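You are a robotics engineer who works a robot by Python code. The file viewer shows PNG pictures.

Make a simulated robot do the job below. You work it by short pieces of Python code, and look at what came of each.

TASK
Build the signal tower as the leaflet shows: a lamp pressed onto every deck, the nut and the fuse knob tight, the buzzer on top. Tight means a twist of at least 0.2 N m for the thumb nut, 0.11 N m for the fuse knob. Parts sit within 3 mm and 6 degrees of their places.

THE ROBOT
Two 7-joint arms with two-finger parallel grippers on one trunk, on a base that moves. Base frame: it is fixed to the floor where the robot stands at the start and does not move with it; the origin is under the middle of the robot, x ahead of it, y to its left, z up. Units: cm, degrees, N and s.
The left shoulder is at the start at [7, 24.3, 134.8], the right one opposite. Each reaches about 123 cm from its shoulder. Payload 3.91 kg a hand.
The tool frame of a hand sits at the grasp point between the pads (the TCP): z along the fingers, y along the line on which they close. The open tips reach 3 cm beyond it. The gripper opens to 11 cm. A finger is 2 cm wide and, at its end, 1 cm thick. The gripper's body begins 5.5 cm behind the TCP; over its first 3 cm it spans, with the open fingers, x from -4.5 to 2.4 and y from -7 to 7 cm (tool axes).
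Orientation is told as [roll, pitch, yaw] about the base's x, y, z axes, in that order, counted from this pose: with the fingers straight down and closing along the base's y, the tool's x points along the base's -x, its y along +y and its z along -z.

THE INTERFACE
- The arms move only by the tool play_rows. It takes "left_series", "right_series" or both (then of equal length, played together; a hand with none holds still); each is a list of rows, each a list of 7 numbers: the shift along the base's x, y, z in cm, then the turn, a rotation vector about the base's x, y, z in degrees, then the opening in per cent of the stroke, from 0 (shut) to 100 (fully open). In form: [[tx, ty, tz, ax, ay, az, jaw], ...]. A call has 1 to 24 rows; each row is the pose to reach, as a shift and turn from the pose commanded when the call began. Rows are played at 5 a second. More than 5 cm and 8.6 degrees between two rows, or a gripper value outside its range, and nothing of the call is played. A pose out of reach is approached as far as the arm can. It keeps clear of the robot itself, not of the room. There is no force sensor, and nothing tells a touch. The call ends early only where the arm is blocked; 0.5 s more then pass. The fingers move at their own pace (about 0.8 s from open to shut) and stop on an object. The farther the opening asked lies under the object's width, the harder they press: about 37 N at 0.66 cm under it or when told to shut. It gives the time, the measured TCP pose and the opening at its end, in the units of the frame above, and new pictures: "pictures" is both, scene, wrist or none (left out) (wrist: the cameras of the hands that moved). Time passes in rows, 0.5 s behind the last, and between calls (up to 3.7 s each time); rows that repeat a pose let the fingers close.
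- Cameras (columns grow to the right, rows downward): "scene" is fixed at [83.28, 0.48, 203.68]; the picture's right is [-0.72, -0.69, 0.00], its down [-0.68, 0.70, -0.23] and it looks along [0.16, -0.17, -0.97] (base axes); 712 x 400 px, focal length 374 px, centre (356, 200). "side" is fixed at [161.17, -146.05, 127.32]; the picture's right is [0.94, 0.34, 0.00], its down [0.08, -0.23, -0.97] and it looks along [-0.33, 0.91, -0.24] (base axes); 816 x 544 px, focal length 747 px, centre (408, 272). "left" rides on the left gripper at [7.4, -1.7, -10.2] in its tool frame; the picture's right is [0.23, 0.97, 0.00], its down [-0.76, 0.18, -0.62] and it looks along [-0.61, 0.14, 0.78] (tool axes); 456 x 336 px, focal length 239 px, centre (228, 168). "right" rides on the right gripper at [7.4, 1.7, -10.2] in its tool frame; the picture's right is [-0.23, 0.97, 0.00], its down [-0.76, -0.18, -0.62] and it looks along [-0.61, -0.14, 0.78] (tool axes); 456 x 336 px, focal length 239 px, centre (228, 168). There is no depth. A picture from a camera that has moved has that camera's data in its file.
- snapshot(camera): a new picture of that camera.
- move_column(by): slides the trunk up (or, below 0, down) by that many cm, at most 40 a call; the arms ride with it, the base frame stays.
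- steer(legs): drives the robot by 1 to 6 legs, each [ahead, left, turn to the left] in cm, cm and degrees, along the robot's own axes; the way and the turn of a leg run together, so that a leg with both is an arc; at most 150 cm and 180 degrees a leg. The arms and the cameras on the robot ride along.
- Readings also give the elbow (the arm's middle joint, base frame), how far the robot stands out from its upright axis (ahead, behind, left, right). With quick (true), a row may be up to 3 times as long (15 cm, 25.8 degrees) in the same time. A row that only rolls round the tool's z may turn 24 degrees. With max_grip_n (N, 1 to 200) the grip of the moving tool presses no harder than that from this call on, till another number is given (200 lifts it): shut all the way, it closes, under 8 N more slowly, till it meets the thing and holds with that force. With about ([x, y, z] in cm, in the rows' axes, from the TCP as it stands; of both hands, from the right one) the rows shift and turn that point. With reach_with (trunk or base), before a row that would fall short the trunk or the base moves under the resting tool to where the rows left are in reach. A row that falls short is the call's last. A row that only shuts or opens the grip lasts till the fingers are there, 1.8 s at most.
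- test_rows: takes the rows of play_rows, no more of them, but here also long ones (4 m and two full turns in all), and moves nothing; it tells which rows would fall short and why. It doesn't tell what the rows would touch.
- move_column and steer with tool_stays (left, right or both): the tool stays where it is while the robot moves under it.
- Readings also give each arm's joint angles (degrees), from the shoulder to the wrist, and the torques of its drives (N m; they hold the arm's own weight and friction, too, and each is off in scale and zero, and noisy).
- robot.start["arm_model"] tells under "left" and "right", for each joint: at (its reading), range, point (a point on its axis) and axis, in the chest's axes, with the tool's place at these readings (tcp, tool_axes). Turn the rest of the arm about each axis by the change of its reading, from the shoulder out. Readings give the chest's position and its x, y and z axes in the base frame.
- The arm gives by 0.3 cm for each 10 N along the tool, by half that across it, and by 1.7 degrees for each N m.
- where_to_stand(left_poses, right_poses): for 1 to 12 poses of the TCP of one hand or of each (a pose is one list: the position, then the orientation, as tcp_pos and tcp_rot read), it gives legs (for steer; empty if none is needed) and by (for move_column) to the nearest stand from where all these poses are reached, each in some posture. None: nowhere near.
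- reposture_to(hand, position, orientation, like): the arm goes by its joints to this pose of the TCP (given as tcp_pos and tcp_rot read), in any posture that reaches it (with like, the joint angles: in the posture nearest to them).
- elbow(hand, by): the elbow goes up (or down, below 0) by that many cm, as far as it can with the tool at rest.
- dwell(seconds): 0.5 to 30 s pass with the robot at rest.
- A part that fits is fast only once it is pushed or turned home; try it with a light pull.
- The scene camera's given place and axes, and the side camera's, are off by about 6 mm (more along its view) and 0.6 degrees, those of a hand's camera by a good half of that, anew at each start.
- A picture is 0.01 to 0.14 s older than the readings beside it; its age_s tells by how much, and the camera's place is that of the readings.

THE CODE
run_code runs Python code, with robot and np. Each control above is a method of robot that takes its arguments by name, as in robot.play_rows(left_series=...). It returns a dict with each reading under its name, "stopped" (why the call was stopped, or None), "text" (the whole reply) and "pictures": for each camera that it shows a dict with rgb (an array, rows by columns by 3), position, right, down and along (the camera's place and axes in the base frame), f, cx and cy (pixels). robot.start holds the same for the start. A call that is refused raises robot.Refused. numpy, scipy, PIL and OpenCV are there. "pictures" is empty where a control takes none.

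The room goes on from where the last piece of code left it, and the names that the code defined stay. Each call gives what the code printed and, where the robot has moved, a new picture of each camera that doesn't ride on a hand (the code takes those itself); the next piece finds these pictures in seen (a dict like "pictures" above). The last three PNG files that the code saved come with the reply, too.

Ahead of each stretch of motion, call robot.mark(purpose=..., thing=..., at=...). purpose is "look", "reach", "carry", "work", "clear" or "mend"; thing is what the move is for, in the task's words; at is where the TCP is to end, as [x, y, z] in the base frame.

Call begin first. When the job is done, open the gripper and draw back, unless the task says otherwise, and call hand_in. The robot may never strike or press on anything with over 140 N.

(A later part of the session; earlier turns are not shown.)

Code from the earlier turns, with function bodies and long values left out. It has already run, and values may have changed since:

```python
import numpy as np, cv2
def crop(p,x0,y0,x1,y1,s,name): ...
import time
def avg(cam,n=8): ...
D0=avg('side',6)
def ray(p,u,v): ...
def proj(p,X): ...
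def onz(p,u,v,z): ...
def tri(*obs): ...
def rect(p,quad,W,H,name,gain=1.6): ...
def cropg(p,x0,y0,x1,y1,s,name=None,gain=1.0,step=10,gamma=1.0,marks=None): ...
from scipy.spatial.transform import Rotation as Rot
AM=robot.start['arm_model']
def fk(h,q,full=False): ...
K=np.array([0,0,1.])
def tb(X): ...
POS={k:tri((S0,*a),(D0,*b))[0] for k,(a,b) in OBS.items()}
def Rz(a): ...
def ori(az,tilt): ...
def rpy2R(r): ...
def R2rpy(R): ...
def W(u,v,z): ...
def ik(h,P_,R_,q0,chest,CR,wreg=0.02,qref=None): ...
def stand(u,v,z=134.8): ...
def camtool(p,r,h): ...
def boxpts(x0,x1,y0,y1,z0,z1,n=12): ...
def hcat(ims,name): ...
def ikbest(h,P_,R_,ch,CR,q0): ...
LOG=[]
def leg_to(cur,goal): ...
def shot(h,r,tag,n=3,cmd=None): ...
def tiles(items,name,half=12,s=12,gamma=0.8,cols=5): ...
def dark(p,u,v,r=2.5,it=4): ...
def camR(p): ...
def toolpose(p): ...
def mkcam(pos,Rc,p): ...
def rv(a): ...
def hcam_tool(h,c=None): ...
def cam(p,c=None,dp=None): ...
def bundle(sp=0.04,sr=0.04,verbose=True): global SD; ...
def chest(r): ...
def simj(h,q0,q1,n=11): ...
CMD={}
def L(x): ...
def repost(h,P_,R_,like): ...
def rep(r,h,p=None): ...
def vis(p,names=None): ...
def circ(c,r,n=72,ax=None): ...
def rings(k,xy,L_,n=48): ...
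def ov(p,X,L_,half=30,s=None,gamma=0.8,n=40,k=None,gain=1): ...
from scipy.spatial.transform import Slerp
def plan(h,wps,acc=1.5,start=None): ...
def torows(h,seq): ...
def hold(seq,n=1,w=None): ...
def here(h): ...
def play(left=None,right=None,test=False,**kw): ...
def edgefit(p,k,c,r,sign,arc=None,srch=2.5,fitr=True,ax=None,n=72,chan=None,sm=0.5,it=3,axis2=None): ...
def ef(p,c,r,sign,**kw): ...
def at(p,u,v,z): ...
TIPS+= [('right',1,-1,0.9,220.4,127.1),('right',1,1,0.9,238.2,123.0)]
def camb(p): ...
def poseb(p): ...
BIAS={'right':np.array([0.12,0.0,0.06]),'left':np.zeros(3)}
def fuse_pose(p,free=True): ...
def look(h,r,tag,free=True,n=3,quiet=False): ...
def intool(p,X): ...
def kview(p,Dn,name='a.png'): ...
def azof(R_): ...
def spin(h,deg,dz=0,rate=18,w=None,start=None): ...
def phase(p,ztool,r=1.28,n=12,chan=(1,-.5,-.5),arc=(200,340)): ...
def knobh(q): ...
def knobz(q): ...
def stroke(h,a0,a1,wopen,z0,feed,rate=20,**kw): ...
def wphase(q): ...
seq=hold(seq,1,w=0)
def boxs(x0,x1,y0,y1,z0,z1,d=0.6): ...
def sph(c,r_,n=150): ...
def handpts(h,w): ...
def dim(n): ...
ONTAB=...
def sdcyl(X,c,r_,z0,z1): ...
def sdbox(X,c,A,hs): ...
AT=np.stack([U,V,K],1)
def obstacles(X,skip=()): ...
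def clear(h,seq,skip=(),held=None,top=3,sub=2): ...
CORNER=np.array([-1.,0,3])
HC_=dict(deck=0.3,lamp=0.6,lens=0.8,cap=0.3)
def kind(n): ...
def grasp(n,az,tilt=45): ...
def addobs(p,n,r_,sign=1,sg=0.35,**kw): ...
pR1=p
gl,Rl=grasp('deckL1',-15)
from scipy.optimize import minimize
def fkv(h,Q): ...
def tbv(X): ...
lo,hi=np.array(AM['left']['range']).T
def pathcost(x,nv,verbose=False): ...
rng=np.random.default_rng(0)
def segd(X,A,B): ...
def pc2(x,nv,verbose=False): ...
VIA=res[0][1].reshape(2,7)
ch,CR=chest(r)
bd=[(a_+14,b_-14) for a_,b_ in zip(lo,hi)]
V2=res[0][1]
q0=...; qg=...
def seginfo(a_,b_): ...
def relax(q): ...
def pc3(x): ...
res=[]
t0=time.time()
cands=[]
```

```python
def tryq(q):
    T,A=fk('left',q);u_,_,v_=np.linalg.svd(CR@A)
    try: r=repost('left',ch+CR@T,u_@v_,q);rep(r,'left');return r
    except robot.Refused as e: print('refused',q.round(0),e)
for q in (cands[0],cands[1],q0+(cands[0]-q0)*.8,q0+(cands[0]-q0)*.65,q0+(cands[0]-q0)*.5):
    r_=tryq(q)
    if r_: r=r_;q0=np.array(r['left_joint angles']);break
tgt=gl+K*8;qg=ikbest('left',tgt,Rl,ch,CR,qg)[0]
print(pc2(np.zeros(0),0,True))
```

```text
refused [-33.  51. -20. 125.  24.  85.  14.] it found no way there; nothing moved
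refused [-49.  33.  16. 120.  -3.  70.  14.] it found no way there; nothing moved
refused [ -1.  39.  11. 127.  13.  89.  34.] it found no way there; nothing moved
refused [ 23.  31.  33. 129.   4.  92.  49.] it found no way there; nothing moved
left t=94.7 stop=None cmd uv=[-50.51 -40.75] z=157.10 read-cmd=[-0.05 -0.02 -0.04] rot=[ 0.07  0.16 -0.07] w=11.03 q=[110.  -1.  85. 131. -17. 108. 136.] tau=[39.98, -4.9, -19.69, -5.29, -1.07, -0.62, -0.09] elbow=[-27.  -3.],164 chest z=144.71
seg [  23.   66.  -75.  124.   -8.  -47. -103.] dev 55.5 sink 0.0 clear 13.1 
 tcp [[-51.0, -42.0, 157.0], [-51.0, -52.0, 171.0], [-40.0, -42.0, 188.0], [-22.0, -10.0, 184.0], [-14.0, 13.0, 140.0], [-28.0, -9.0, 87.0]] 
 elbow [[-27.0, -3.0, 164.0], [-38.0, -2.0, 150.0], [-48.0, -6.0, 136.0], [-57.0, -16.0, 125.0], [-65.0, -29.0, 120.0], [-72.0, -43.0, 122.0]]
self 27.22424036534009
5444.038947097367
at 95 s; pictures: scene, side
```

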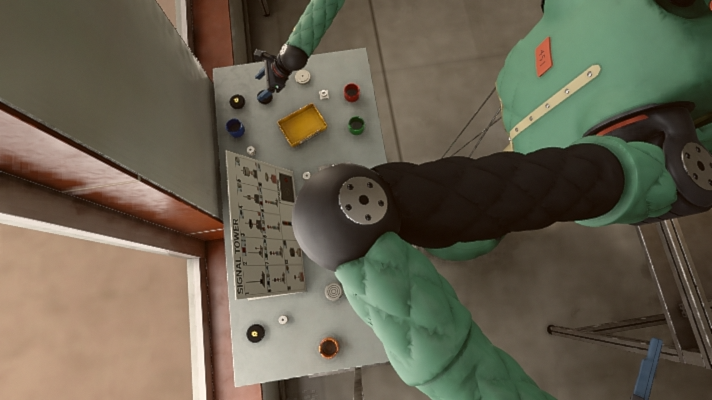

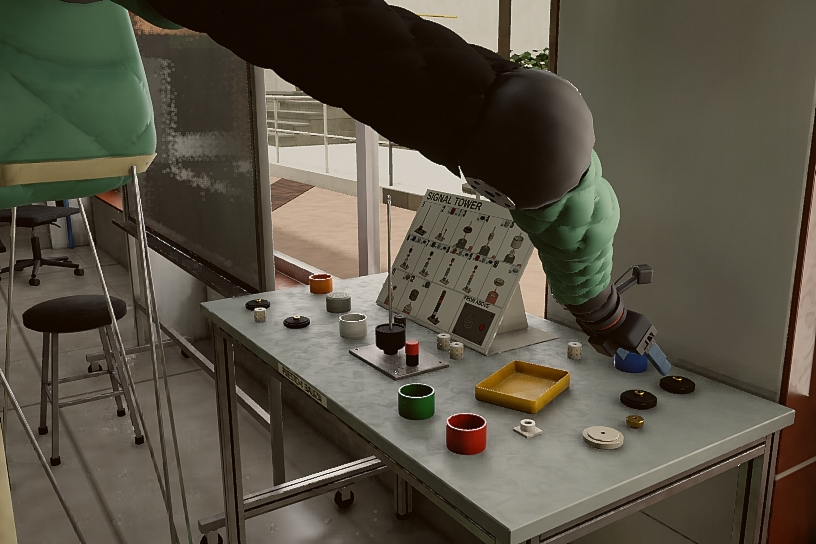

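```python
def swivel(h,q,dz_sign,n=40,step=4):
    T0,A0=fk(h,q);out=[q.copy()];prev=None
    for it in range(n):
        T,A=fk(h,q);J=[]
        for i in range(7):
            e=np.zeros(7);e[i]=.1;T2,A2=fk(h,q+e);J.append(np.r_[T2-T,Rot.from_matrix(A2@A.T).as_rotvec()*57.3]/.1)
        J=np.array(J).T;nv=np.linalg.svd(J)[2][-1]
        if prev is None:
            if (fk(h,q+nv,True)[2][3][2]-fk(h,q,True)[2][3][2])*dz_sign<0:nv=-nv
        elif nv@prev<0:nv=-nv
        prev=nv;q=q+nv*step+np.linalg.pinv(J)@np.r_[T0-T,Rot.from_matrix(A0@A.T).as_rotvec()*57.3];out.append(q.copy())
    return np.array(out)
Q=swivel('left',q0,-1,50,5);T,Wr,E,S=[tbv(X) for X in fkv('left',Q)];print('wrist',Wr[0])
for q,e in list(zip(Q,E))[::3]: print(q.round(0),e.round(0),'to goal dev %.0f'%seginfo(q,qg)[0],'to cand0 dev %.0f'%seginfo(q,cands[0])[0])
```

```text
wrist [-66.97 -32.08 156.89]
[110.  -1.  85. 131. -17. 108. 136.] [-27.  -3. 164.] to goal dev 55 to cand0 dev 17
[101.   0.  80. 131. -17. 105. 126.] [-28.  -1. 156.] to goal dev 55 to cand0 dev 17
[ 92.   2.  75. 131. -15. 103. 116.] [-30.   0. 148.] to goal dev 54 to cand0 dev 17
[ 83.   5.  70. 131. -14. 100. 106.] [-32.  -1. 139.] to goal dev 53 to cand0 dev 17
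[ 74.   9.  66. 131. -11.  98.  95.] [-35.  -3. 132.] to goal dev 52 to cand0 dev 17
[ 65.  13.  62. 131.  -9.  96.  85.] [-39.  -6. 124.] to goal dev 51 to cand0 dev 17
[ 56.  18.  59. 131.  -6.  95.  75.] [-43. -11. 118.] to goal dev 49 to cand0 dev 17
[ 47.  23.  57. 131.  -3.  94.  64.] [-48. -17. 113.] to goal dev 48 to cand0 dev 16
[ 39.  28.  56. 131.   0.  94.  54.] [-52. -23. 110.] to goal dev 46 to cand0 dev 16
[ 29.  33.  55. 131.   3.  94.  44.] [-56. -31. 108.] to goal dev 43 to cand0 dev 15
[ 20.  39.  56. 131.   6.  95.  34.] [-60. -38. 108.] to goal dev 41 to cand0 dev 14
[ 10.  44.  57. 131.   9.  96.  24.] [-63. -45. 109.] to goal dev 39 to cand0 dev 14
[ -0.  48.  60. 131.  11.  97.  15.] [-66. -52. 111.] to goal dev 36 to cand0 dev 13
[-11.  52.  64. 131.  13.  99.   7.] [-68. -58. 114.] to goal dev 34 to cand0 dev 12
[-22.  55.  69. 131.  14. 101.  -1.] [-70. -63. 118.] to goal dev 31 to cand0 dev 11
[-34.  57.  75. 131.  15. 103.  -8.] [-71. -68. 122.] to goal dev 29 to cand0 dev 11
[-45.  58.  81. 131.  16. 105. -15.] [-72. -72. 127.] to goal dev 26 to cand0 dev 10
at 95 s; pictures: none, as the robot has not moved
```

```python
kd=cam(D0)
for uv,z in(((278,487),11),((343,507),0),((200,524),10),((385,462),10)): print(uv,tb(onz(kd,*uv,z)))
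for z in(80,100,125): print(z,proj(kd,W(-68,2,z)),proj(kd,W(-68,-5,z)))
def pc4(x,qa):
    global q0
    keep=q0;q0=qa;c=pc2(x,1);q0=keep;return c
qa=Q[21];print(qa.round(0))
for nm,qm in dict(half=(qa+qg)/2,a=np.array([0,30,10,125,0,40,0.]),b=np.array([10,45,-30,120,0,20,-50.]),c=np.array([-10,35,-10,125,0,30,-30.])).items():
    T,A=fk('left',qm);print(nm,qm.round(0),tb(ch+CR@T).round(0),(ch+CR@T)[2].round(0),'tool z',(AT.T@CR@A[:,2]).round(2),'tool x',(AT.T@CR@A[:,0]).round(2),seginfo(qa,qm)[:2],seginfo(qm,qg)[:2])
T,A=fk('left',qa);print('now tool z',(AT.T@CR@A[:,2]).round(2),'x',(AT.T@CR@A[:,0]).round(2),'goal z',AT.T@Rl[:,2],'x',AT.T@Rl[:,0],np.degrees(Rot.from_matrix(Rl@(CR@A).T).magnitude()))
```

```text
(278, 487) [-72.84   3.93]
(343, 507) [-68.72  23.18]
(200, 524) [-68.   -21.14]
(385, 462) [-70.07  39.28]
80 [265.86 265.6 ] [240.81 269.1 ]
100 [261.83 191.34] [236.07 193.53]
125 [256.5   93.13] [229.79  93.47]
[ 47.  23.  57. 131.  -3.  94.  64.]
half [ 35.  44.  -9. 128.  -6.  23. -19.] [-24.  -2.] 165.0 tool z [0.69 0.07 0.72] tool x [-0.5   0.77  0.41] (np.float64(12.728494178795637), np.float64(0.0)) (np.float64(18.284870242376016), np.float64(0.0))
a [  0.  30.  10. 125.   0.  40.   0.] [-37.  -3.] 141.0 tool z [0.44 0.25 0.86] tool x [-0.28  0.95 -0.14] (np.float64(10.70095081404095), np.float64(0.0)) (np.float64(21.186774137693025), np.float64(0.0))
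b [ 10.  45. -30. 120.   0.  20. -50.] [-15.   4.] 120.0 tool z [0.77 0.49 0.41] tool x [-0.59  0.8   0.14] (np.float64(24.035517839604644), np.float64(0.0)) (np.float64(7.823097269637661), np.float64(0.0))
c [-10.  35. -10. 125.   0.  30. -30.] [-23.  -3.] 121.0 tool z [0.58 0.53 0.62] tool x [-0.5   0.83 -0.24] (np.float64(18.076407362163295), np.float64(0.0)) (np.float64(13.617132270953823), np.float64(0.0))
now tool z [ 0.85 -0.53  0.03] x [0.29 0.51 0.81] goal z [ 0.18  0.68 -0.71] x [0.18 0.68 0.71] 104.4616646396198
at 95 s; pictures: none, as the robot has not moved
```

```python
r=robot.elbow(hand='left',by=-51);LOG.append(r);rep(r,'left');q0=np.array(r['left_joint angles']);ch,CR=chest(r)
def track(h,q,seq,gain=0.0,sub=4):
    lo_,hi_=np.array(AM[h]['range']).T;mid=(lo_+hi_)/2;half=(hi_-lo_)/2;out=[]
    for t,Rt,j in seq:
        for it in range(sub):
            T,A,pts=fk(h,q,True);J=[]
            for i in range(7):
                e=np.zeros(7);e[i]=.1;T2,A2=fk(h,q+e);J.append(np.r_[T2-T,Rot.from_matrix(A2@A.T).as_rotvec()*57.3*.5]/.1)
            J=np.array(J).T;er=np.r_[CR.T@(t-ch)-T,Rot.from_matrix(CR.T@Rt@A.T).as_rotvec()*57.3*.5]/(sub-it)
            Jp=J.T@np.linalg.inv(J@J.T+1e-4*np.eye(6));q=q+Jp@er-gain*(np.eye(7)-Jp@J)@(((q-mid)/half)**3)
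        out.append(q.copy())
    return np.array(out)
seq=plan('left',[dict(p=W(-34,-16,115),R=ori(-40,70),b=15,w=9),dict(p=gl+K*7,R=Rl,w=7.4)]);print(len(seq))
for gn in(0,2):
    Qs=track('left',q0,seq,gn);T,Wr,E,S=[tbv(X) for X in fkv('left',Qs)]
    for q,e,w in list(zip(Qs,E,Wr))[::2]:print(q.round(0),e.round(0),w.round(0))
    print()
play(left=seq,test=True);
```

```text
Traceback (most recent call last):
  File "code54", line 2, in <module>
    r=robot.elbow(hand='left',by=-51);LOG.append(r);rep(r,'left');q0=np.array(r['left_joint angles']);ch,CR=chest(r)
Refused: -51 is not a number from -40 to 40
at 95 s; pictures: none, as the robot has not moved
```

```python
r=robot.elbow(hand='left',by=-40);LOG.append(r);rep(r,'left');print(r['text'][-300:]);q0=np.array(r['left_joint angles']);ch,CR=chest(r)
def track(h,q,seq,gain=0.0,sub=4):
    lo_,hi_=np.array(AM[h]['range']).T;mid=(lo_+hi_)/2;half=(hi_-lo_)/2;out=[]
    for t,Rt,j in seq:
        for it in range(sub):
            T,A,pts=fk(h,q,True);J=[]
            for i in range(7):
                e=np.zeros(7);e[i]=.1;T2,A2=fk(h,q+e);J.append(np.r_[T2-T,Rot.from_matrix(A2@A.T).as_rotvec()*57.3*.5]/.1)
            J=np.array(J).T;er=np.r_[CR.T@(t-ch)-T,Rot.from_matrix(CR.T@Rt@A.T).as_rotvec()*57.3*.5]/(sub-it)
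            Jp=J.T@np.linalg.inv(J@J.T+1e-4*np.eye(6));q=q+Jp@er-gain*(np.eye(7)-Jp@J)@(((q-mid)/half)**3)
        out.append(q.copy())
    return np.array(out)
seq=plan('left',[dict(p=W(-34,-12,120),R=ori(-40,70),b=15,w=9),dict(p=gl+K*7,R=Rl,w=7.4)]);print(len(seq))
for gn in(0,2):
    Qs=track('left',q0,seq,gn);T,Wr,E,S=[tbv(X) for X in fkv('left',Qs)]
    for q,e,w in list(zip(Qs,E,Wr))[::2]:print(q.round(0),e.round(0),w.round(0))
    print()
play(left=seq,test=True);
```

```text
left t=97.5 stop=None cmd uv=[-50.51 -40.75] z=157.10 read-cmd=[-0.15  0.16 -0.02] rot=[ 0.13 -0.14 -0.15] w=11.03 q=[ 64.  14.  62. 131.  -8.  96.  84.] tau=[38.61, 7.97, -17.36, -0.82, -1.01, -1.29, 0.09] elbow=[-40.  -6.],123 chest z=144.81
53, -0.06]
right_elbow: [147.99, -82.99, 123.06]
trunk travel left (down, up): [-89.3, 4.7]
robot x, y, heading: [74.89, -68.32, 52.7]
stands out: [84.6, 27.0, 74.1, 75.5]
chest position: [75.61, -67.17, 144.81]
chest axes: [[0.606, 0.7954, -0.0081], [-0.7954, 0.606, -0.0001], [0.0048, 0.0065, 1.0]]
21
[ 63.  12.  61. 132. -10. 100.  83.] [-38.  -7. 122.] [-67. -31. 156.]
[ 60.   8.  64. 133. -11. 113.  80.] [-36.  -7. 120.] [-66. -30. 153.]
[ 58.   3.  67. 135. -13. 132.  76.] [-30.  -7. 118.] [-63. -29. 148.]
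[ 57.  -5.  72. 139. -16. 151.  72.] [-23.  -8. 117.] [-60. -28. 143.]
[ 59. -16.  79. 142. -17. 173.  67.] [-13.  -8. 118.] [-55. -28. 137.]
[ 64. -26.  92. 144. -11. 198.  63.] [ -4.  -9. 123.] [-49. -27. 130.]
[ 65. -35. 103. 143.  -3. 219.  60.] [  4. -12. 124.] [-44. -26. 123.]
[ 62. -41. 107. 139.  -1. 237.  60.] [  9. -16. 124.] [-40. -25. 116.]
[ 60. -45. 112. 133.   1. 254.  60.] [ 11. -19. 123.] [-36. -24. 109.]
[ 58. -47. 115. 126.   2. 269.  60.] [ 13. -21. 123.] [-33. -22. 102.]
[ 57. -47. 116. 123.   3. 275.  61.] [ 13. -22. 122.] [-31. -22. 100.]

[ 62.  12.  61. 132. -10.  99.  82.] [-39.  -7. 122.] [-67. -31. 156.]
[ 57.  10.  62. 133. -11. 112.  76.] [-37.  -9. 118.] [-66. -30. 153.]
[ 53.   5.  64. 135. -17. 130.  68.] [-32. -10. 114.] [-63. -29. 148.]
[ 50.  -3.  68. 139. -26. 149.  57.] [-25. -11. 111.] [-60. -28. 143.]
[ 56. -15.  77. 142. -38. 172.  45.] [-14.  -9. 116.] [-55. -28. 137.]
[ 70. -26.  97. 144. -30. 200.  45.] [ -4.  -7. 127.] [-49. -27. 130.]
[ 71. -34. 109. 143. -12. 220.  51.] [  3. -10. 129.] [-44. -26. 123.]
[ 66. -40. 112. 139.  -5. 237.  56.] [  8. -14. 126.] [-40. -25. 116.]
[ 63. -44. 116. 133.  -1. 254.  57.] [ 11. -18. 125.] [-36. -24. 109.]
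[ 62. -45. 120. 126.   1. 269.  57.] [ 12. -19. 125.] [-33. -22. 102.]
[ 63. -45. 123. 123.   1. 275.  56.] [ 12. -19. 125.] [-31. -22. 100.]

21 rows; every row is in reach
at 98 s; pictures: scene, side
```

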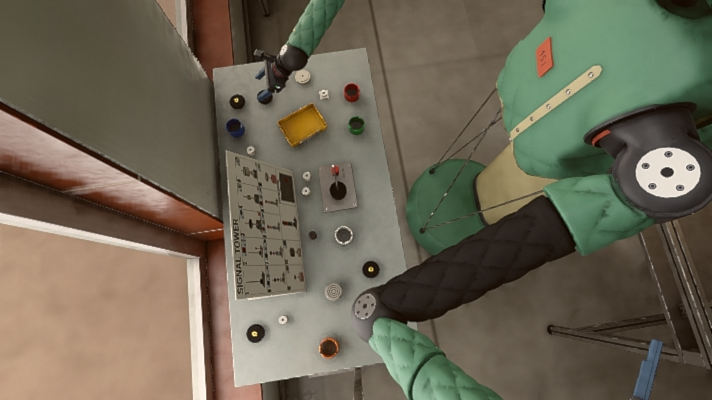

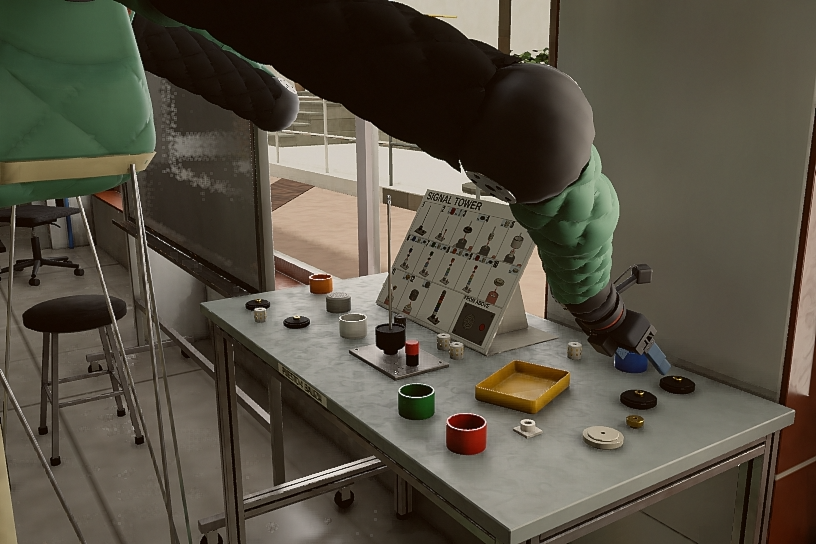

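```python
from scipy.optimize import lsq_linear
rep(r,'right')
def jac(h,q):
    T,A=fk(h,q);m=AM[h];R=np.eye(3);t=np.zeros(3);J=[]
    for i in range(7):
        a=np.array(m['axis'][i]);a=a/np.linalg.norm(a);p_=np.array(m['point'][i]);aw=R@a;pw=R@p_+t;J.append(np.r_[np.cross(aw,T-pw)/57.3,aw*.5])
        Ri=Rot.from_rotvec(a*np.radians(q[i]-m['at'][i])).as_matrix();t=R@(p_-Ri@p_)+t;R=R@Ri
    return T,A,np.array(J).T
def track(h,q,seq,gain=0.0,sub=3,wt=np.ones(7),mg=4):
    lo_,hi_=np.array(AM[h]['range']).T;mid=(lo_+hi_)/2;half=(hi_-lo_)/2;out=[];q=np.array(q,float);err=[]
    for t,Rt,j in seq:
        for it in range(sub):
            T,A,J=jac(h,q);er=np.r_[CR.T@(t-ch)-T,Rot.from_matrix(CR.T@Rt@A.T).as_rotvec()*57.3*.5]/(sub-it)
            s=lsq_linear(np.r_[J,np.diag(wt)*.02],np.r_[er,-.02*gain*((q-mid)/half)**3],bounds=(np.minimum(lo_+mg-q,-1e-6),np.maximum(hi_-mg-q,1e-6)),method='bvls');q=q+s.x
        out.append(q.copy())
    return np.array(out)
qs=np.array([57,35,-97,104,55,-73,-148.]);st=(W(7.54,-.06,82.4),ori(45,0),0)
Qs=track('right',qs,spin('right',-120,start=st));print(Qs[-1].round(0),'seen [39 34 -74 104 46 -85 -39]')
Qs=track('right',qs,spin('right',-240,start=st));print(Qs[-1].round(0),'seen [19 23 -47 104 29 -99 64]')
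qs=np.array([52,35,-91,104,53,-76,-108.]);st=(W(7.54,-.06,82.2),ori(2,0),0)
Qs=track('right',qs,plan('right',[dict(p=st[0]+K*6,b=3,v=2.5),dict(p=W(24,6,89),R=ori(0,20),w=6,b=8),dict(p=CMD['right'][0],R=CMD['right'][1])],start=st));print(Qs[-1].round(0),'seen [48 56 -83 93 13 -38 -104]')
Qs=track('left',q0,seq);T,Wr,E,S=[tbv(X) for X in fkv('left',Qs)]
for q,e,w in list(zip(Qs,E,Wr))[::2]:print(q.round(0),e.round(0),w.round(0))
```

```text
right t=97.5 stop=None cmd uv=[41.06 21.1 ] z=85.05 read-cmd=[-0.1   0.07  0.06] rot=[ 0.  -0.  -0.1] w=7.4 q=[  49.   56.  -84.   92.   13.  -37. -104.] tau=[36.16, 19.99, 14.57, 7.14, -0.07, 0.53, -0.06] elbow=[ 68. -28.],123 chest z=144.81
[ 39.  33. -74. 102.  46. -84. -40.] seen [39 34 -74 104 46 -85 -39]
[ 19.  23. -47. 102.  30. -98.  63.] seen [19 23 -47 104 29 -99 64]
[  48.   55.  -84.   90.   15.  -36. -105.] seen [48 56 -83 93 13 -38 -104]
[ 63.  12.  61. 132. -10. 100.  83.] [-38.  -7. 122.] [-67. -31. 156.]
[ 52.  13.  60. 133. -11. 111.  70.] [-39. -12. 114.] [-66. -30. 153.]
[ 14.  29.  53. 135. -28. 111.  18.] [-53. -40. 101.] [-63. -29. 148.]
[  6.  25.  50. 139. -50. 111.   1.] [-50. -46.  97.] [-60. -28. 143.]
[  4.  16.  46. 140. -73. 111. -14.] [-42. -48.  94.] [-56. -27. 137.]
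[ -0.   6.  42. 140. -96. 105. -32.] [-32. -51.  91.] [-52. -25. 129.]
[  -7.   -4.   36.  140. -115.   94.  -44.] [-23. -57.  91.] [-46. -25. 122.]
[ -12.  -10.   30.  139. -132.   88.  -47.] [-16. -62.  92.] [-40. -25. 116.]
[ -15.  -15.   26.  133. -144.   80.  -50.] [-11. -64.  93.] [-36. -24. 109.]
[ -16.  -19.   24.  126. -155.   72.  -50.] [ -8. -65.  94.] [-33. -22. 102.]
[ -17.  -19.   22.  123. -159.   68.  -48.] [ -8. -66.  94.] [-31. -22. 100.]
at 98 s; pictures: none, as the robot has not moved
```

```python
def rod_(a,th):
    Kx=np.array([[0,-a[2],a[1]],[a[2],0,-a[0]],[-a[1],a[0],0]]);return np.eye(3)+np.sin(th)*Kx+(1-np.cos(th))*(Kx@Kx)
_AX={h:[np.array(a)/np.linalg.norm(a) for a in AM[h]['axis']] for h in AM};_PT={h:np.array(AM[h]['point']) for h in AM}
def jac(h,q):
    m=AM[h];R=np.eye(3);t=np.zeros(3);aw=np.empty((7,3));pw=np.empty((7,3))
    for i in range(7):
        a=_AX[h][i];p_=_PT[h][i];aw[i]=R@a;pw[i]=R@p_+t;Ri=rod_(a,np.radians(q[i]-m['at'][i]));t=R@(p_-Ri@p_)+t;R=R@Ri
    T=R@np.array(m['tcp'])+t;return T,R@np.array(m['tool_axes']).T,np.c_[np.cross(aw,T-pw)/57.3,aw*.5].T
def ftrack(h,q,seq,sub=2):
    q=np.array(q,float);out=[]
    for t,Rt,j in seq:
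        for it in range(sub):
            T,A,J=jac(h,q);M=CR.T@Rt@A.T;er=np.r_[CR.T@(t-ch)-T,np.array([M[2,1]-M[1,2],M[0,2]-M[2,0],M[1,0]-M[0,1]])*.5*57.3*.5]/(sub-it)
            q=q+J.T@np.linalg.solve(J@J.T+4e-4*np.eye(6),er)
        out.append(q)
    return np.array(out)
def qpose(h,q):
    T,A=fk(h,q);u_,_,v_=np.linalg.svd(CR@A);return ch+CR@T,u_@v_
def mkseq(x):
    w=[dict(p=a,R=b_,b=12) for a,b_ in (qpose('left',q) for q in x.reshape(-1,7))]
    return plan('left',w+[dict(p=gl+K*7,R=Rl,w=7.4)])
def ev(x,verbose=False):
    sq=mkseq(x);Qs=ftrack('left',q0,sq);T,Wr,E,S=[tbv(X) for X in fkv('left',Qs)]
    X=np.concatenate([T,Wr,(Wr+E)/2,E]);m=np.min([np.hypot(np.maximum(X[:,0]+69,0),np.maximum(np.abs(X[:,1]-3)-6,0)),np.linalg.norm(np.c_[X[:,:2],np.maximum(X[:,2]-108,0)],axis=1),np.linalg.norm(np.c_[np.maximum(-31-X[:,0],0),np.maximum(22-X[:,1],0),np.maximum(X[:,2]-103,0)],axis=1),np.hypot(X[:,0]-1,X[:,1]+60)-14,X[:,2]-68],0)
    mg=np.minimum(Qs-lo,hi-Qs);sf=np.min([segd(Y,S,E) for Y in(T,Wr)])
    c=len(sq)*2+np.sum(np.maximum(10-mg,0)**2)*.2+np.sum(np.maximum(18-m,0)**2)*.5+np.sum(((Qs[-1]-qg)/np.array([8,8,8,99,10,10,20]))**2)+max(25-sf,0)**2+np.sum(np.maximum(np.abs(np.diff(Qs,axis=0))-14,0)**2)*.2
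    if verbose:
        print(len(sq),'rows; clear',m.min().round(1),'margin',mg.min(0).round(0),'self',sf.round(0))
        for q,e,t_ in list(zip(Qs,E,T))[::2]+[(Qs[-1],E[-1],T[-1])]:print(q.round(0),'elbow',e.round(0),'tcp',t_.round(0))
    return c
def cem(f,mu,sd,tmax=45,n=24,ne=6):
    t0=time.time();best=(f(mu),mu.copy())
    while time.time()-t0<tmax:
        Xs=mu+rng.normal(0,1,(n,len(mu)))*sd;cs=np.array([f(x) for x in Xs]);Xs=np.r_[Xs,[best[1]]];cs=np.r_[cs,best[0]];i=np.argsort(cs)[:ne]
        best=(cs[i[0]],Xs[i[0]]);mu=Xs[i].mean(0);sd=0.75*sd+0.25*Xs[i].std(0)*1.2
    return best
x0=np.r_[[10,35,25,125,0,50,10.],[0,50,-35,125,0,0,-50.]]
t0=time.time();print(ev(x0,True),time.time()-t0)
bst=cem(ev,x0,np.ones(14)*12);print(bst[0]);ev(bst[1],True)
```

```text
35 rows; clear -11.0 margin [ 51. -17.  86.  13.   5.   2.  89.] self 29.0
[ 62.  11.  61. 131. -11.  98.  83.] elbow [-38.  -7. 122.] tcp [-50. -40. 157.]
[ 59.   6.  61. 130. -20.  98.  81.] elbow [-33.  -7. 119.] tcp [-50. -35. 157.]
[ 55.  -1.  61. 128. -33.  97.  78.] elbow [-27.  -8. 115.] tcp [-49. -27. 157.]
[ 52.  -7.  61. 127. -46.  94.  75.] elbow [-21. -10. 113.] tcp [-48. -20. 156.]
[ 49. -15.  61. 128. -57.  89.  73.] elbow [-13. -13. 111.] tcp [-45. -14. 154.]
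[ 42. -18.  59. 128. -63.  97.  66.] elbow [-11. -17. 107.] tcp [-41. -10. 148.]
[ 35. -22.  58. 129. -69. 104.  59.] elbow [ -7. -23. 104.] tcp [-36.  -9. 140.]
[ 28. -26.  56. 130. -78. 109.  49.] elbow [ -3. -29. 102.] tcp [-32.  -7. 133.]
[ 22. -31.  54. 130. -90. 112.  37.] elbow [  1. -34. 101.] tcp [-27.  -6. 125.]
[  16.  -36.   51.  129. -103.  112.   25.] elbow [  5. -39. 102.] tcp [-22.  -5. 118.]
[  10.  -40.   48.  127. -116.  107.   13.] elbow [  8. -44. 103.] tcp [-18.  -4. 110.]
[   6.  -38.   44.  125. -125.  104.    1.] elbow [  7. -47. 101.] tcp [-18.  -4. 104.]
[   2.  -35.   40.  125. -132.  102.  -10.] elbow [  5. -49.  99.] tcp [-19.  -5. 101.]
[  -2.  -32.   36.  125. -139.   98.  -21.] elbow [  2. -52.  98.] tcp [-21.  -5.  97.]
[  -6.  -29.   33.  125. -145.   92.  -32.] elbow [  0. -55.  96.] tcp [-23.  -6.  94.]
[ -10.  -26.   30.  125. -151.   83.  -42.] elbow [ -2. -59.  96.] tcp [-25.  -7.  90.]
[ -13.  -25.   27.  124. -157.   74.  -51.] elbow [ -3. -62.  96.] tcp [-27.  -8.  87.]
[ -15.  -24.   26.  123. -159.   70.  -54.] elbow [ -4. -63.  96.] tcp [-28.  -9.  86.]
[ -15.  -24.   26.  123. -159.   70.  -54.] elbow [ -4. -63.  96.] tcp [-28.  -9.  86.]
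7068.08342644197 0.032614946365356445
592.1967758000424
30 rows; clear 18.1 margin [43. 35. 87. 10.  2. 18. 77.] self 29.0
[ 63.  12.  60. 131. -11.  97.  84.] elbow [-39.  -7. 122.] tcp [-50. -40. 158.]
[ 60.  12.  54. 132. -21.  94.  86.] elbow [-39.  -7. 121.] tcp [-47. -36. 162.]
[ 57.  14.  45. 131. -33.  89.  91.] elbow [-40.  -9. 119.] tcp [-43. -31. 167.]
[ 53.  16.  40. 131. -44.  87.  95.] elbow [-41. -11. 116.] tcp [-40. -25. 168.]
[ 45.  16.  37. 132. -57.  90.  93.] elbow [-42. -15. 111.] tcp [-38. -18. 164.]
[ 37.  16.  35. 133. -71.  91.  90.] elbow [-41. -20. 106.] tcp [-36. -11. 158.]
[ 32.  15.  30. 133. -88.  90.  89.] elbow [-40. -24. 102.] tcp [-35.  -4. 152.]
[  26.   13.   25.  134. -106.   87.   91.] elbow [-38. -28.  99.] tcp [-33.   1. 145.]
[  19.   14.   22.  133. -110.   87.   78.] elbow [-39. -34.  97.] tcp [-32.   3. 137.]
[  10.   16.   19.  134. -112.   86.   60.] elbow [-41. -42.  95.] tcp [-31.   1. 129.]
[   1.   18.   16.  134. -117.   83.   43.] elbow [-42. -50.  94.] tcp [-31.  -1. 120.]
[  -8.   20.   12.  134. -126.   77.   28.] elbow [-43. -57.  94.] tcp [-30.  -3. 111.]
[ -15.   21.    6.  132. -137.   70.   14.] elbow [-44. -63.  95.] tcp [-29.  -5. 102.]
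[ -20.   21.    1.  128. -150.   61.    4.] elbow [-43. -68.  96.] tcp [-28.  -7.  93.]
[ -23.   20.   -3.  124. -161.   54.   -1.] elbow [-42. -70.  96.] tcp [-28.  -9.  87.]
[ -23.   20.   -4.  123. -162.   53.   -2.] elbow [-42. -70.  96.] tcp [-28.  -9.  86.]
at 98 s; pictures: none, as the robot has not moved
```

```python
def hpath(goals,q,wts,steps=(40,90)):
    out=[]
    for g_,w_,n in zip(goals,wts,steps):
        for it in range(n):
            T,A,J=jac('left',q);d=(g_-q)*w_;d=J.T@np.linalg.solve(J@J.T+1e-6*np.eye(6),J@d);nn=np.linalg.norm(d)
            if nn<6:break
            q=q+d/nn*3;out.append(q)
    return np.array(out)
def resample(ps,Rs,j0,j1,v=4.5,wr=7.9):
    RR=Rot.from_matrix(Rs);ds=np.maximum(np.linalg.norm(np.diff(ps,axis=0),axis=1)/v,np.degrees((RR[1:]*RR[:-1].inv()).magnitude())/wr)+1e-6;S=np.r_[0,np.cumsum(ds)]
    n=int(np.ceil(S[-1]))+2;vv=np.minimum(np.minimum(np.arange(1,n+1),np.arange(n,0,-1))/3,1);ts=np.cumsum(vv)/vv.sum()*S[-1];ts[-1]=S[-1];Rr=Slerp(S,RR)(ts).as_matrix()
    return [(np.array([np.interp(t,S,ps[:,a]) for a in range(3)]),Rr[i],j0+(j1-j0)*t/S[-1]) for i,t in enumerate(ts)]
def mkseq(x):
    Qh=hpath([x[:7],x[7:14]],q0,[np.ones(7),np.ones(7)],(60,120));Qh=np.r_[[q0],Qh]
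    PR=[qpose('left',q) for q in Qh];ps=np.array([a for a,b_ in PR]);Rs=np.array([b_ for a,b_ in PR]);s=np.linspace(0,1,len(ps))
    s2=s*s*(3-2*s);ps=ps+(CMD['left'][0]-ps[0])*(1-s[:,None])+(gl+K*7-ps[-1])*(s2[:,None]**2)
    Rs=Rot.from_rotvec(Rot.from_matrix(CMD['left'][1]@Rs[0].T).as_rotvec()*(1-s[:,None])).as_matrix()@Rs
    Rs=Rot.from_rotvec(Rot.from_matrix(Rl@Rs[-1].T).as_rotvec()*s2[:,None]**2).as_matrix()@Rs
    return resample(ps,Rs,100,7.4/.11)
x0=np.r_[[10,40,0,130,0,30,0.],qg]
t0=time.time();print(ev(x0,True),time.time()-t0)
bst=cem(ev,x0,np.r_[np.ones(7)*20,np.ones(7)*8],tmax=50);print(bst[0],bst[1].round(0));ev(bst[1],True)
```

```text
34 rows; clear -13.0 margin [ 53. -15.  87.  -1.   1.  20.  89.] self 29.0
[ 64.  12.  60. 131. -10.  95.  83.] elbow [-38.  -6. 123.] tcp [-50. -41. 158.]
[ 66.   8.  52. 131. -15.  84.  83.] elbow [-35.  -4. 126.] tcp [-49. -39. 165.]
[ 65.   3.  46. 131. -27.  74.  80.] elbow [-29.  -4. 124.] tcp [-46. -33. 170.]
[ 58.  -3.  43. 131. -38.  73.  75.] elbow [-24.  -6. 119.] tcp [-42. -26. 170.]
[ 50.  -9.  44. 131. -45.  78.  66.] elbow [-19. -11. 112.] tcp [-39. -20. 164.]
[ 46. -13.  45. 134. -53.  81.  56.] elbow [-15. -13. 110.] tcp [-37. -18. 161.]
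[ 40. -17.  45. 138. -64.  84.  48.] elbow [-11. -18. 107.] tcp [-33. -16. 157.]
[ 32. -20.  46. 142. -73.  88.  39.] elbow [ -8. -24. 103.] tcp [-30. -15. 151.]
[ 23. -25.  46. 144. -82.  92.  27.] elbow [ -4. -32. 100.] tcp [-28. -13. 143.]
[ 15. -29.  45. 145. -93.  95.  13.] elbow [ -0. -39.  99.] tcp [-26. -12. 134.]
[   7.  -33.   44.  144. -105.   95.   -1.] elbow [  3. -45.  99.] tcp [-25. -10. 126.]
[   2.  -36.   41.  141. -118.   91.  -14.] elbow [  6. -50. 100.] tcp [-24.  -8. 117.]
[  -2.  -38.   39.  137. -131.   85.  -25.] elbow [  7. -53. 101.] tcp [-23.  -7. 109.]
[  -5.  -38.   36.  131. -144.   78.  -34.] elbow [  8. -54. 101.] tcp [-23.  -5. 100.]
[  -6.  -37.   34.  125. -156.   71.  -40.] elbow [  7. -55. 100.] tcp [-24.  -4.  92.]
[  -8.  -33.   32.  121. -163.   68.  -47.] elbow [  3. -57.  98.] tcp [-26.  -5.  87.]
[ -12.  -28.   29.  123. -161.   70.  -55.] elbow [ -1. -61.  96.] tcp [-28.  -8.  86.]
[ -13.  -27.   29.  123. -160.   71.  -57.] elbow [ -2. -62.  96.] tcp [-28.  -9.  86.]
7226.9558298854 0.0678105354309082
81.28095746726754 [ 17.  83.   1. 134. -16. -48.  32.  52.  79. -96. 174. -48. -45. -84.]
40 rows; clear 18.1 margin [60. 36. 65. 10. 88. 21. 73.] self 29.0
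[ 63.  13.  60. 132. -10.  94.  84.] elbow [-39.  -7. 123.] tcp [-51. -41. 158.]
[ 65.  16.  56. 132. -15.  80.  87.] elbow [-43.  -7. 126.] tcp [-51. -44. 165.]
[ 67.  21.  50. 132. -23.  62.  89.] elbow [-46.  -7. 127.] tcp [-50. -45. 174.]
[ 65.  26.  42. 133. -35.  45.  92.] elbow [-50.  -9. 127.] tcp [-49. -43. 182.]
[ 60.  31.  34. 133. -48.  31.  93.] elbow [-54. -13. 125.] tcp [-47. -36. 187.]
[ 51.  36.  28. 134. -60.  19.  93.] elbow [-58. -19. 121.] tcp [-45. -27. 187.]
[ 40.  42.  24. 134. -69.  10.  94.] elbow [-62. -26. 117.] tcp [-45. -19. 183.]
[ 26.  54.  21. 133. -76.  -4.  95.] elbow [-69. -37. 118.] tcp [-45. -12. 178.]
[  9.  66.  22. 133. -66. -19.  83.] elbow [-74. -47. 125.] tcp [-47.  -6. 172.]
[ -0.  72.  19. 133. -63. -25.  71.] elbow [-76. -51. 129.] tcp [-46.  -1. 165.]
[ -5.  77.  13. 134. -64. -29.  59.] elbow [-77. -51. 133.] tcp [-42.   1. 157.]
[ -3.  84.  -2. 134. -64. -36.  49.] elbow [-78. -51. 139.] tcp [-40.   3. 148.]
[  7.  79. -17. 133. -58. -32.  27.] elbow [-77. -49. 134.] tcp [-38.   5. 140.]
[ 11.  76. -28. 132. -51. -31.   6.] elbow [-76. -48. 131.] tcp [-36.   6. 131.]
[ 15.  73. -39. 130. -44. -32. -15.] elbow [-75. -47. 128.] tcp [-34.   6. 122.]
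[ 18.  71. -49. 128. -36. -35. -34.] elbow [-74. -45. 126.] tcp [-32.   5. 113.]
[ 21.  68. -58. 125. -29. -38. -51.] elbow [-73. -44. 124.] tcp [-31.   4. 105.]
[ 24.  66. -67. 123. -22. -42. -68.] elbow [-72. -42. 122.] tcp [-30.   1.  96.]
[ 26.  64. -75. 121. -16. -45. -84.] elbow [-71. -41. 121.] tcp [-29.  -3.  90.]
[ 28.  65. -81. 123. -11. -47. -96.] elbow [-72. -41. 122.] tcp [-28.  -8.  86.]
[ 28.  65. -82. 123. -10. -47. -99.] elbow [-72. -41. 122.] tcp [-28.  -9.  86.]
at 98 s; pictures: none, as the robot has not moved
```

```python
sq=mkseq(bst[1]);Qs=ftrack('left',q0,sq)
r=play(left=sq[:21]);rep(r,'left');print('plan',Qs[20].round(0))
q1=np.array(r['left_joint angles']);ch,CR=chest(r)
if not r['stopped']:
    Q2=ftrack('left',q1,sq[21:]);T,Wr,E,S=[tbv(X) for X in fkv('left',Q2)]
    for q,e,t_ in list(zip(Q2,E,T))[::3]:print(q.round(0),e.round(0),t_.round(0))
    print(clear('left',sq[21:]))
    if np.abs(Q2[-1]-Qs[-1]).max()<25:
        r=play(left=sq[21:]);p=look('left',r,'deckL1 hover')
        cropg(p,0,0,456,260,3.3,'a.png',step=20,marks=[uv for n,uv in vis(p)]);print(vis(p))
```

```text
left t=102.5 stop=None cmd uv=[-42.38   1.37] z=156.78 read-cmd=[-0.28  0.3  -0.11] rot=[-0.16 -0.08  0.04] w=9.1 q=[ -7.  73.  17. 134. -62. -26.  57.] tau=[19.84, 34.52, 10.16, 2.06, -0.44, -1.14, 0.1] elbow=[-76. -52.],130 chest z=144.81
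plan [ -5.  77.  13. 134. -64. -29.  59.]
[ -5.  79.   7. 134. -64. -31.  53.] [-77. -51. 134.] [-41.   2. 153.]
[  7.  79. -18. 133. -58. -31.  26.] [-77. -49. 133.] [-38.   5. 140.]
[ 13.  75. -34. 131. -47. -31.  -5.] [-76. -47. 129.] [-35.   6. 127.]
[ 19.  71. -49. 128. -36. -35. -34.] [-74. -45. 126.] [-32.   5. 113.]
[ 23.  67. -63. 124. -26. -40. -60.] [-73. -43. 123.] [-30.   3. 100.]
[ 27.  64. -75. 121. -16. -45. -84.] [-71. -41. 121.] [-29.  -3.  90.]
[ 29.  65. -82. 123. -10. -47. -99.] [-72. -41. 122.] [-28.  -9.  86.]
[('deckL1', (5.46, 18)), ('table', (7.3, 18)), ('lampL1', (7.51, 18))]
left t=107.5 stop=None cmd uv=[-27.92  -8.69] z=86.10 read-cmd=[0.03 0.05 0.12] rot=[-0.06  0.08  0.2 ] w=7.41 q=[ 26.  66. -79. 124. -11. -47. -99.] tau=[22.76, 24.4, 5.01, 10.15, -0.72, -0.7, 0.0] elbow=[-72. -42.],122 chest z=144.84
   campose-cmd=[-0.07  0.08  0.13] (uv [-0.1   0.02]) rot=[0.06 0.03 0.23]
[('white', array([347.78,  64.62])), ('deckL1', array([219.48, 156.96])), ('lampL1', array([131.64, 231.31])), ('buzzer', array([143.11,   1.6 ])), ('plateFL', array([416.72, 133.39])), ('scBL', array([412.21,  37.28]))]
at 108 s; pictures: scene, side, a.png
```

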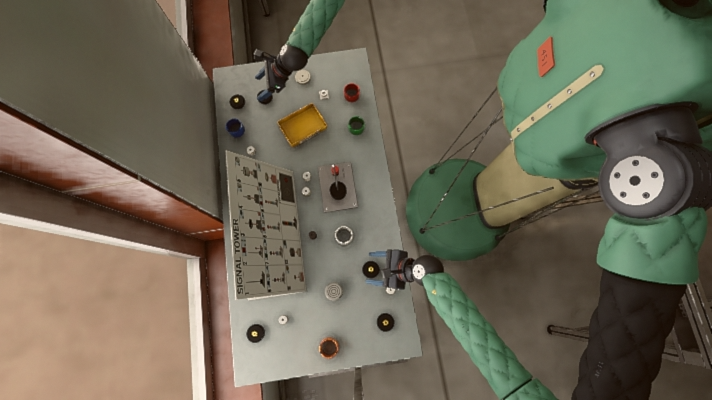

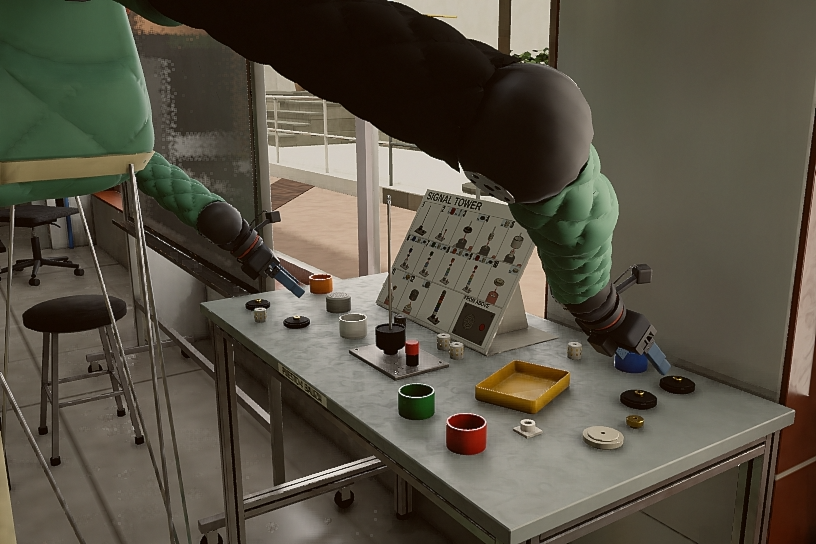

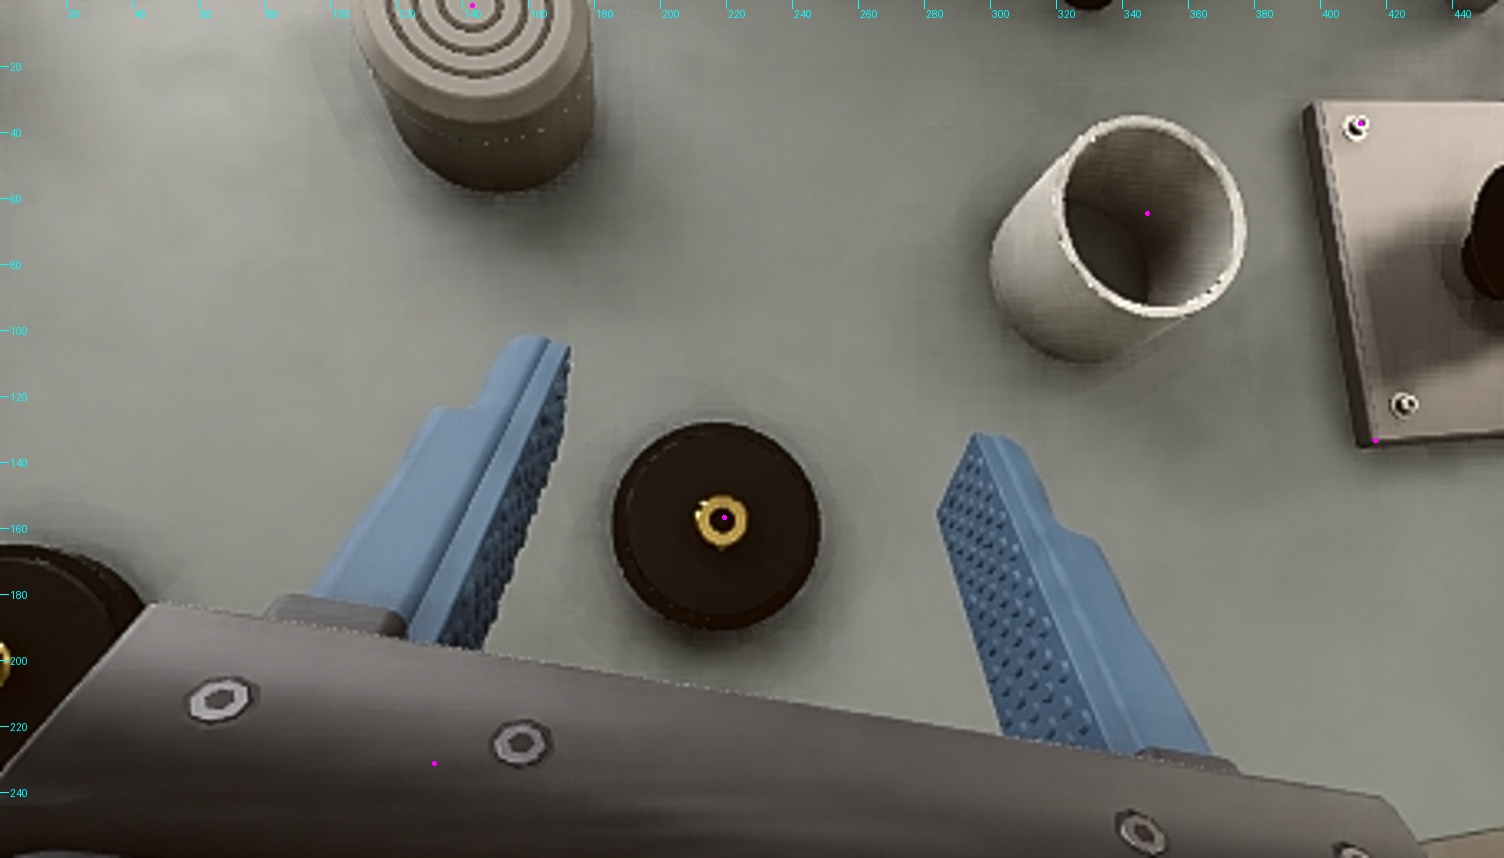

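```python
addobs(p,'deckL1',.35);addobs(p,'white',2.8,sign=-1,arc=[(300,120)],sg=.6,fitr=False,srch=3)
p['obs'].update(scBL=(411.0,38.6,.5),plateFL=(416.0,133.6,.7))
o=edgefit(p,cam(p),POS['buzzer'],1.45,0,arc=[(190,350)],srch=2);print(o['uv'],o['r'],o['rms'])
TIPS+=[('left',1,-1,7.41,173.1,104.8),('left',1,1,7.41,295.7,131.0),('left',-1,1,7.41,283.9,155.3),('right',1,-1,7.4,170.3,137.6),('right',-1,-1,7.4,181.0,160.8),('right',1,1,7.4,292.0,112.3)]
BIAS['left']=np.array([0,0.04,0.06]);fuse_pose(p)
print(bundle());ZT=POS['tabFL'][2];ROD=POS['rodtop'][:2].copy()
for n in('deckL1','deckR1','lampL1','white','rodtop','rodfoot','tabFL','holder'):print(n,POS[n],tb(POS[n]),SD[n])
Dk=POS['deckR1'];Cp=POS['cap']
hcat([ov(D0,Dk-K,[(0.7,Dk[2]),(2.5,ZT+1.2),(2.8,ZT+.85),(2.8,ZT+.2)],22,n=24,gamma=.45),ov(D0,Cp-K*.7,[(2.2,Cp[2]),(2.8,Cp[2]-.35),(2.8,ZT+.2)],24,n=24,gamma=1),ov(pR1,POS['deckR2']-K,[(0.7,Dk[2]),(2.5,ZT+1.2),(2.8,ZT+.85),(2.8,ZT+.2)],36,n=24,gamma=.4,k=camb(pR1))],'c.png')
```

```text
deckL1 [219.02 157.77] pred [219.48 156.96] r 0.345 rms 0.11 n 72
   white [350.24  64.97] pred [347.78  64.62] r 2.800 rms 0.45 n 35
(np.float64(142.57), np.float64(0.63)) 1.403024861246518 0.15817485436991174
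fix  0.17 {} 
fix  0.13 {} 
0 start 0.09 {} [-0.01  0.02 -0.01  0.01  0.01  0.01]
1 start 0.26 {} [-0.   -0.02  0.   -0.02 -0.    0.  ]
2 mid 0.19 {} [-0.   -0.04 -0.   -0.03  0.   -0.  ]
3 mid 0.14 {} [-0.03 -0.02  0.02 -0.01  0.03 -0.02]
4 stand 0.16 {} [ 0.02  0.04  0.02  0.03 -0.02  0.  ]
5 stand 0.11 {} [ 0.03  0.01  0.01  0.01 -0.03 -0.  ]
6 fuse hover 0.22 {} [-0.03  0.    0.01 -0.02 -0.   -0.02]
8 fuse over holder 0.28 {} [ 0.01 -0.04  0.01 -0.02 -0.01  0.02]
11 knob hover 0.21 {} [-0.01  0.05 -0.02  0.01  0.   -0.  ]
13 knob over holder 0.21 {} [ 0.01 -0.03  0.   -0.01 -0.01 -0.01]
28 deckR1 hover 0.24 {} [-0.    0.02 -0.02 -0.    0.    0.01]
29 deckL1 hover 0.39 {'white': array([-0.9,  0.2])} [ 0.01  0.01 -0.   -0.   -0.01  0.01]
tips [[0.3, 0.1], [-0.5, 0.4], [0.1, -0.1], [-0.1, -1.9], [0.3, -0.7], [-0.3, 0.1], [-0.0, 0.1], [0.1, 0.2], [0.3, -0.1], [-0.8, 0.5], [0.1, 0.1], [-0.3, -0.0], [0.0, 0.3], [0.2, -0.3], [0.1, 0.5], [0.1, -0.0]] [0.97 3.   0.07]
scene [ 0.15 -0.65  0.04  0.19 -0.07 -0.55] [0.28 0.31 0.15 0.13 0.12 0.06]
side [ 0.37  0.41 -0.47 -0.05 -0.27  0.3 ] [0.17 0.16 0.14 0.06 0.07 0.04]
left [-0.23 -0.11  0.11 -0.34 -0.26 -0.04] [0.03 0.04 0.06 0.11 0.09 0.08]
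right [-0.23 -0.44  0.   -0.09 -0.16 -0.22] [0.02 0.03 0.05 0.07 0.05 0.06]
50.383453748921724
deckL1 [85.01 -8.72 77.88] [-27.55  -7.36] [0.04 0.04 0.06]
deckR1 [157.77 -26.76  77.88] [41.21 22.5 ] [0.04 0.04 0.06]
lampL1 [75.83 -8.49 78.63] [-34.98 -12.76] [0.08 0.1  0.06]
white [ 99.3  -10.39  79.75] [-15.19  -0.01] [0.06 0.06 0.06]
rodtop [111.37 -19.6  107.23] [0. 0.] [0.06 0.09 0.08]
rodfoot [111.37 -19.61  81.43] [ 0. -0.] [0.06 0.09 0.08]
tabFL [54.36 -0.66 75.97] [-56.79 -19.57] [0.1  0.11 0.08]
holder [117.44 -24.29  79.25] [ 7.68 -0.03] [0.03 0.04 0.07]
at 108 s; pictures: c.png
```

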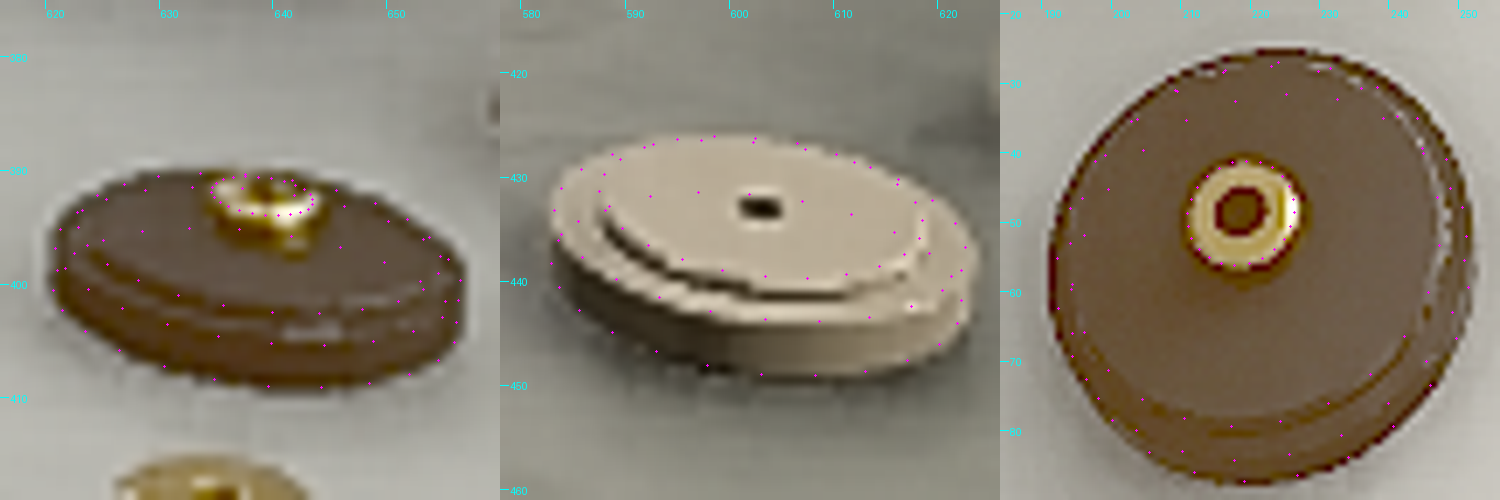

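```python
HC_.update(deck=0.25,cap=0.27)
TOPZ=dict(deck=1.91,lamp=2.66,lens=3.78,cap=1.37);HOLE=dict(deck=.35,lamp=.41,cap=.35)
def measure(p,n,guess=None,srch=3,ztop=None):
    kd_=kind(n);c=np.r_[POS[n][:2],ZT+TOPZ[kd_]] if guess is None else guess;k=cam(p)
    if kd_=='lens':
        arc=[(25,155),(225,315)] if p['w']<6.2 else None
        chan={'red':[1,-1,0],'orange':[1,0,-1],'green':[-.5,1,-.5],'blue':[-1,0,1],'white':None}[n]
        return edgefit(p,k,c,2.78,-1,arc=[(0,180)] if p['w']>6.2 else [(30,150)],chan=chan,srch=srch,fitr=False,n=120)
    return edgefit(p,k,c,HOLE[kd_],1,srch=srch)
HELD={}
def pick(h,n,p,grip=20,s=0.0):
    kd_=kind(n);o=measure(p,n);t,Rt=p['pose'];R_=CMD[h][1];hd=np.r_[R_[:2,2],0]/np.linalg.norm(R_[:2,2])
    print('seen',n,tb(o['c']),'map',tb(POS[n]),'r %.2f rms %.2f'%(o['r'],o['rms']))
    assert np.linalg.norm((o['c']-POS[n])[:2])<0.45 and o['rms']<0.5
    c=np.r_[o['c'][:2]-(t-CMD[h][0])[:2],ZT+HC_[kd_]-BIAS[h][2]]-hd*s;g=c-R_@CORNER
    d=dim(n)[0]*2
    seq=plan(h,[dict(p=g+K*2.5,w=d+1.6,v=2.2),dict(p=g,v=1.0)]);print(clear(h,seq,skip=(n,'table')))
    seq=hold(hold(seq,1),1,w=0);r=play(**{h:seq},max_grip_n=grip)
    p2=look(h,r,n+' grip');o2=measure(p2,n,np.r_[o['c'][:2],ZT+TOPZ[kd_]]);t,Rt=p2['pose']
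    top=Rt.T@(o2['c']-t);HELD[h]=dict(n=n,top=top,up=Rt.T@K,uv=np.array(o2['uv']),w=r[h+'_width']);ONTAB.remove(n)
    print('in tool',top,'rel corner (fwd,left,up)',np.array([(Rt@(top-CORNER))@hd,(Rt@(top-CORNER))@np.cross(K,hd),(Rt@(top-CORNER))[2]]),'uv',HELD[h]['uv'],'rms %.2f'%o2['rms'])
    return r,p2,o2
r,p,o=pick('left','deckL1',p)
Dn=avg('side',3)
hcat([ov(p,o['c'],[(.35,o['c'][2]),(2.8,ZT+.9)],70,n=36,s=5.5,gamma=.55),ov(Dn,o['c'],[(2.8,ZT+.25)],28,n=24,s=13.5,gamma=.6)],'a.png')
```

```text
seen deckL1 [-27.56  -7.38] map [-27.55  -7.36] r 0.35 rms 0.11
[('lampL1', (2.44, 5)), ('white', (7.64, 5)), ('buzzer', (7.81, 3))]
left t=110.5 stop=None cmd uv=[-27.89  -8.78] z=78.99 read-cmd=[ 0.16  0.09 -0.16] rot=[ 0.07 -0.2  -0.27] w=5.57 q=[ 23.  62. -80. 116. -17. -43. -96.] tau=[23.92, 24.54, 3.47, 8.87, -0.71, -0.62, -0.08] elbow=[-69. -42.],118 chest z=144.8
   campose-cmd=[-0.12  0.02  0.05] (uv [-0.11 -0.06]) rot=[-0.01 -0.01 -0.29]
in tool [ 0.29 -0.    1.86] rel corner (fwd,left,up) [0.1  0.   1.72] uv [234.06 137.99] rms 0.09
at 111 s; pictures: scene, side, a.png
```

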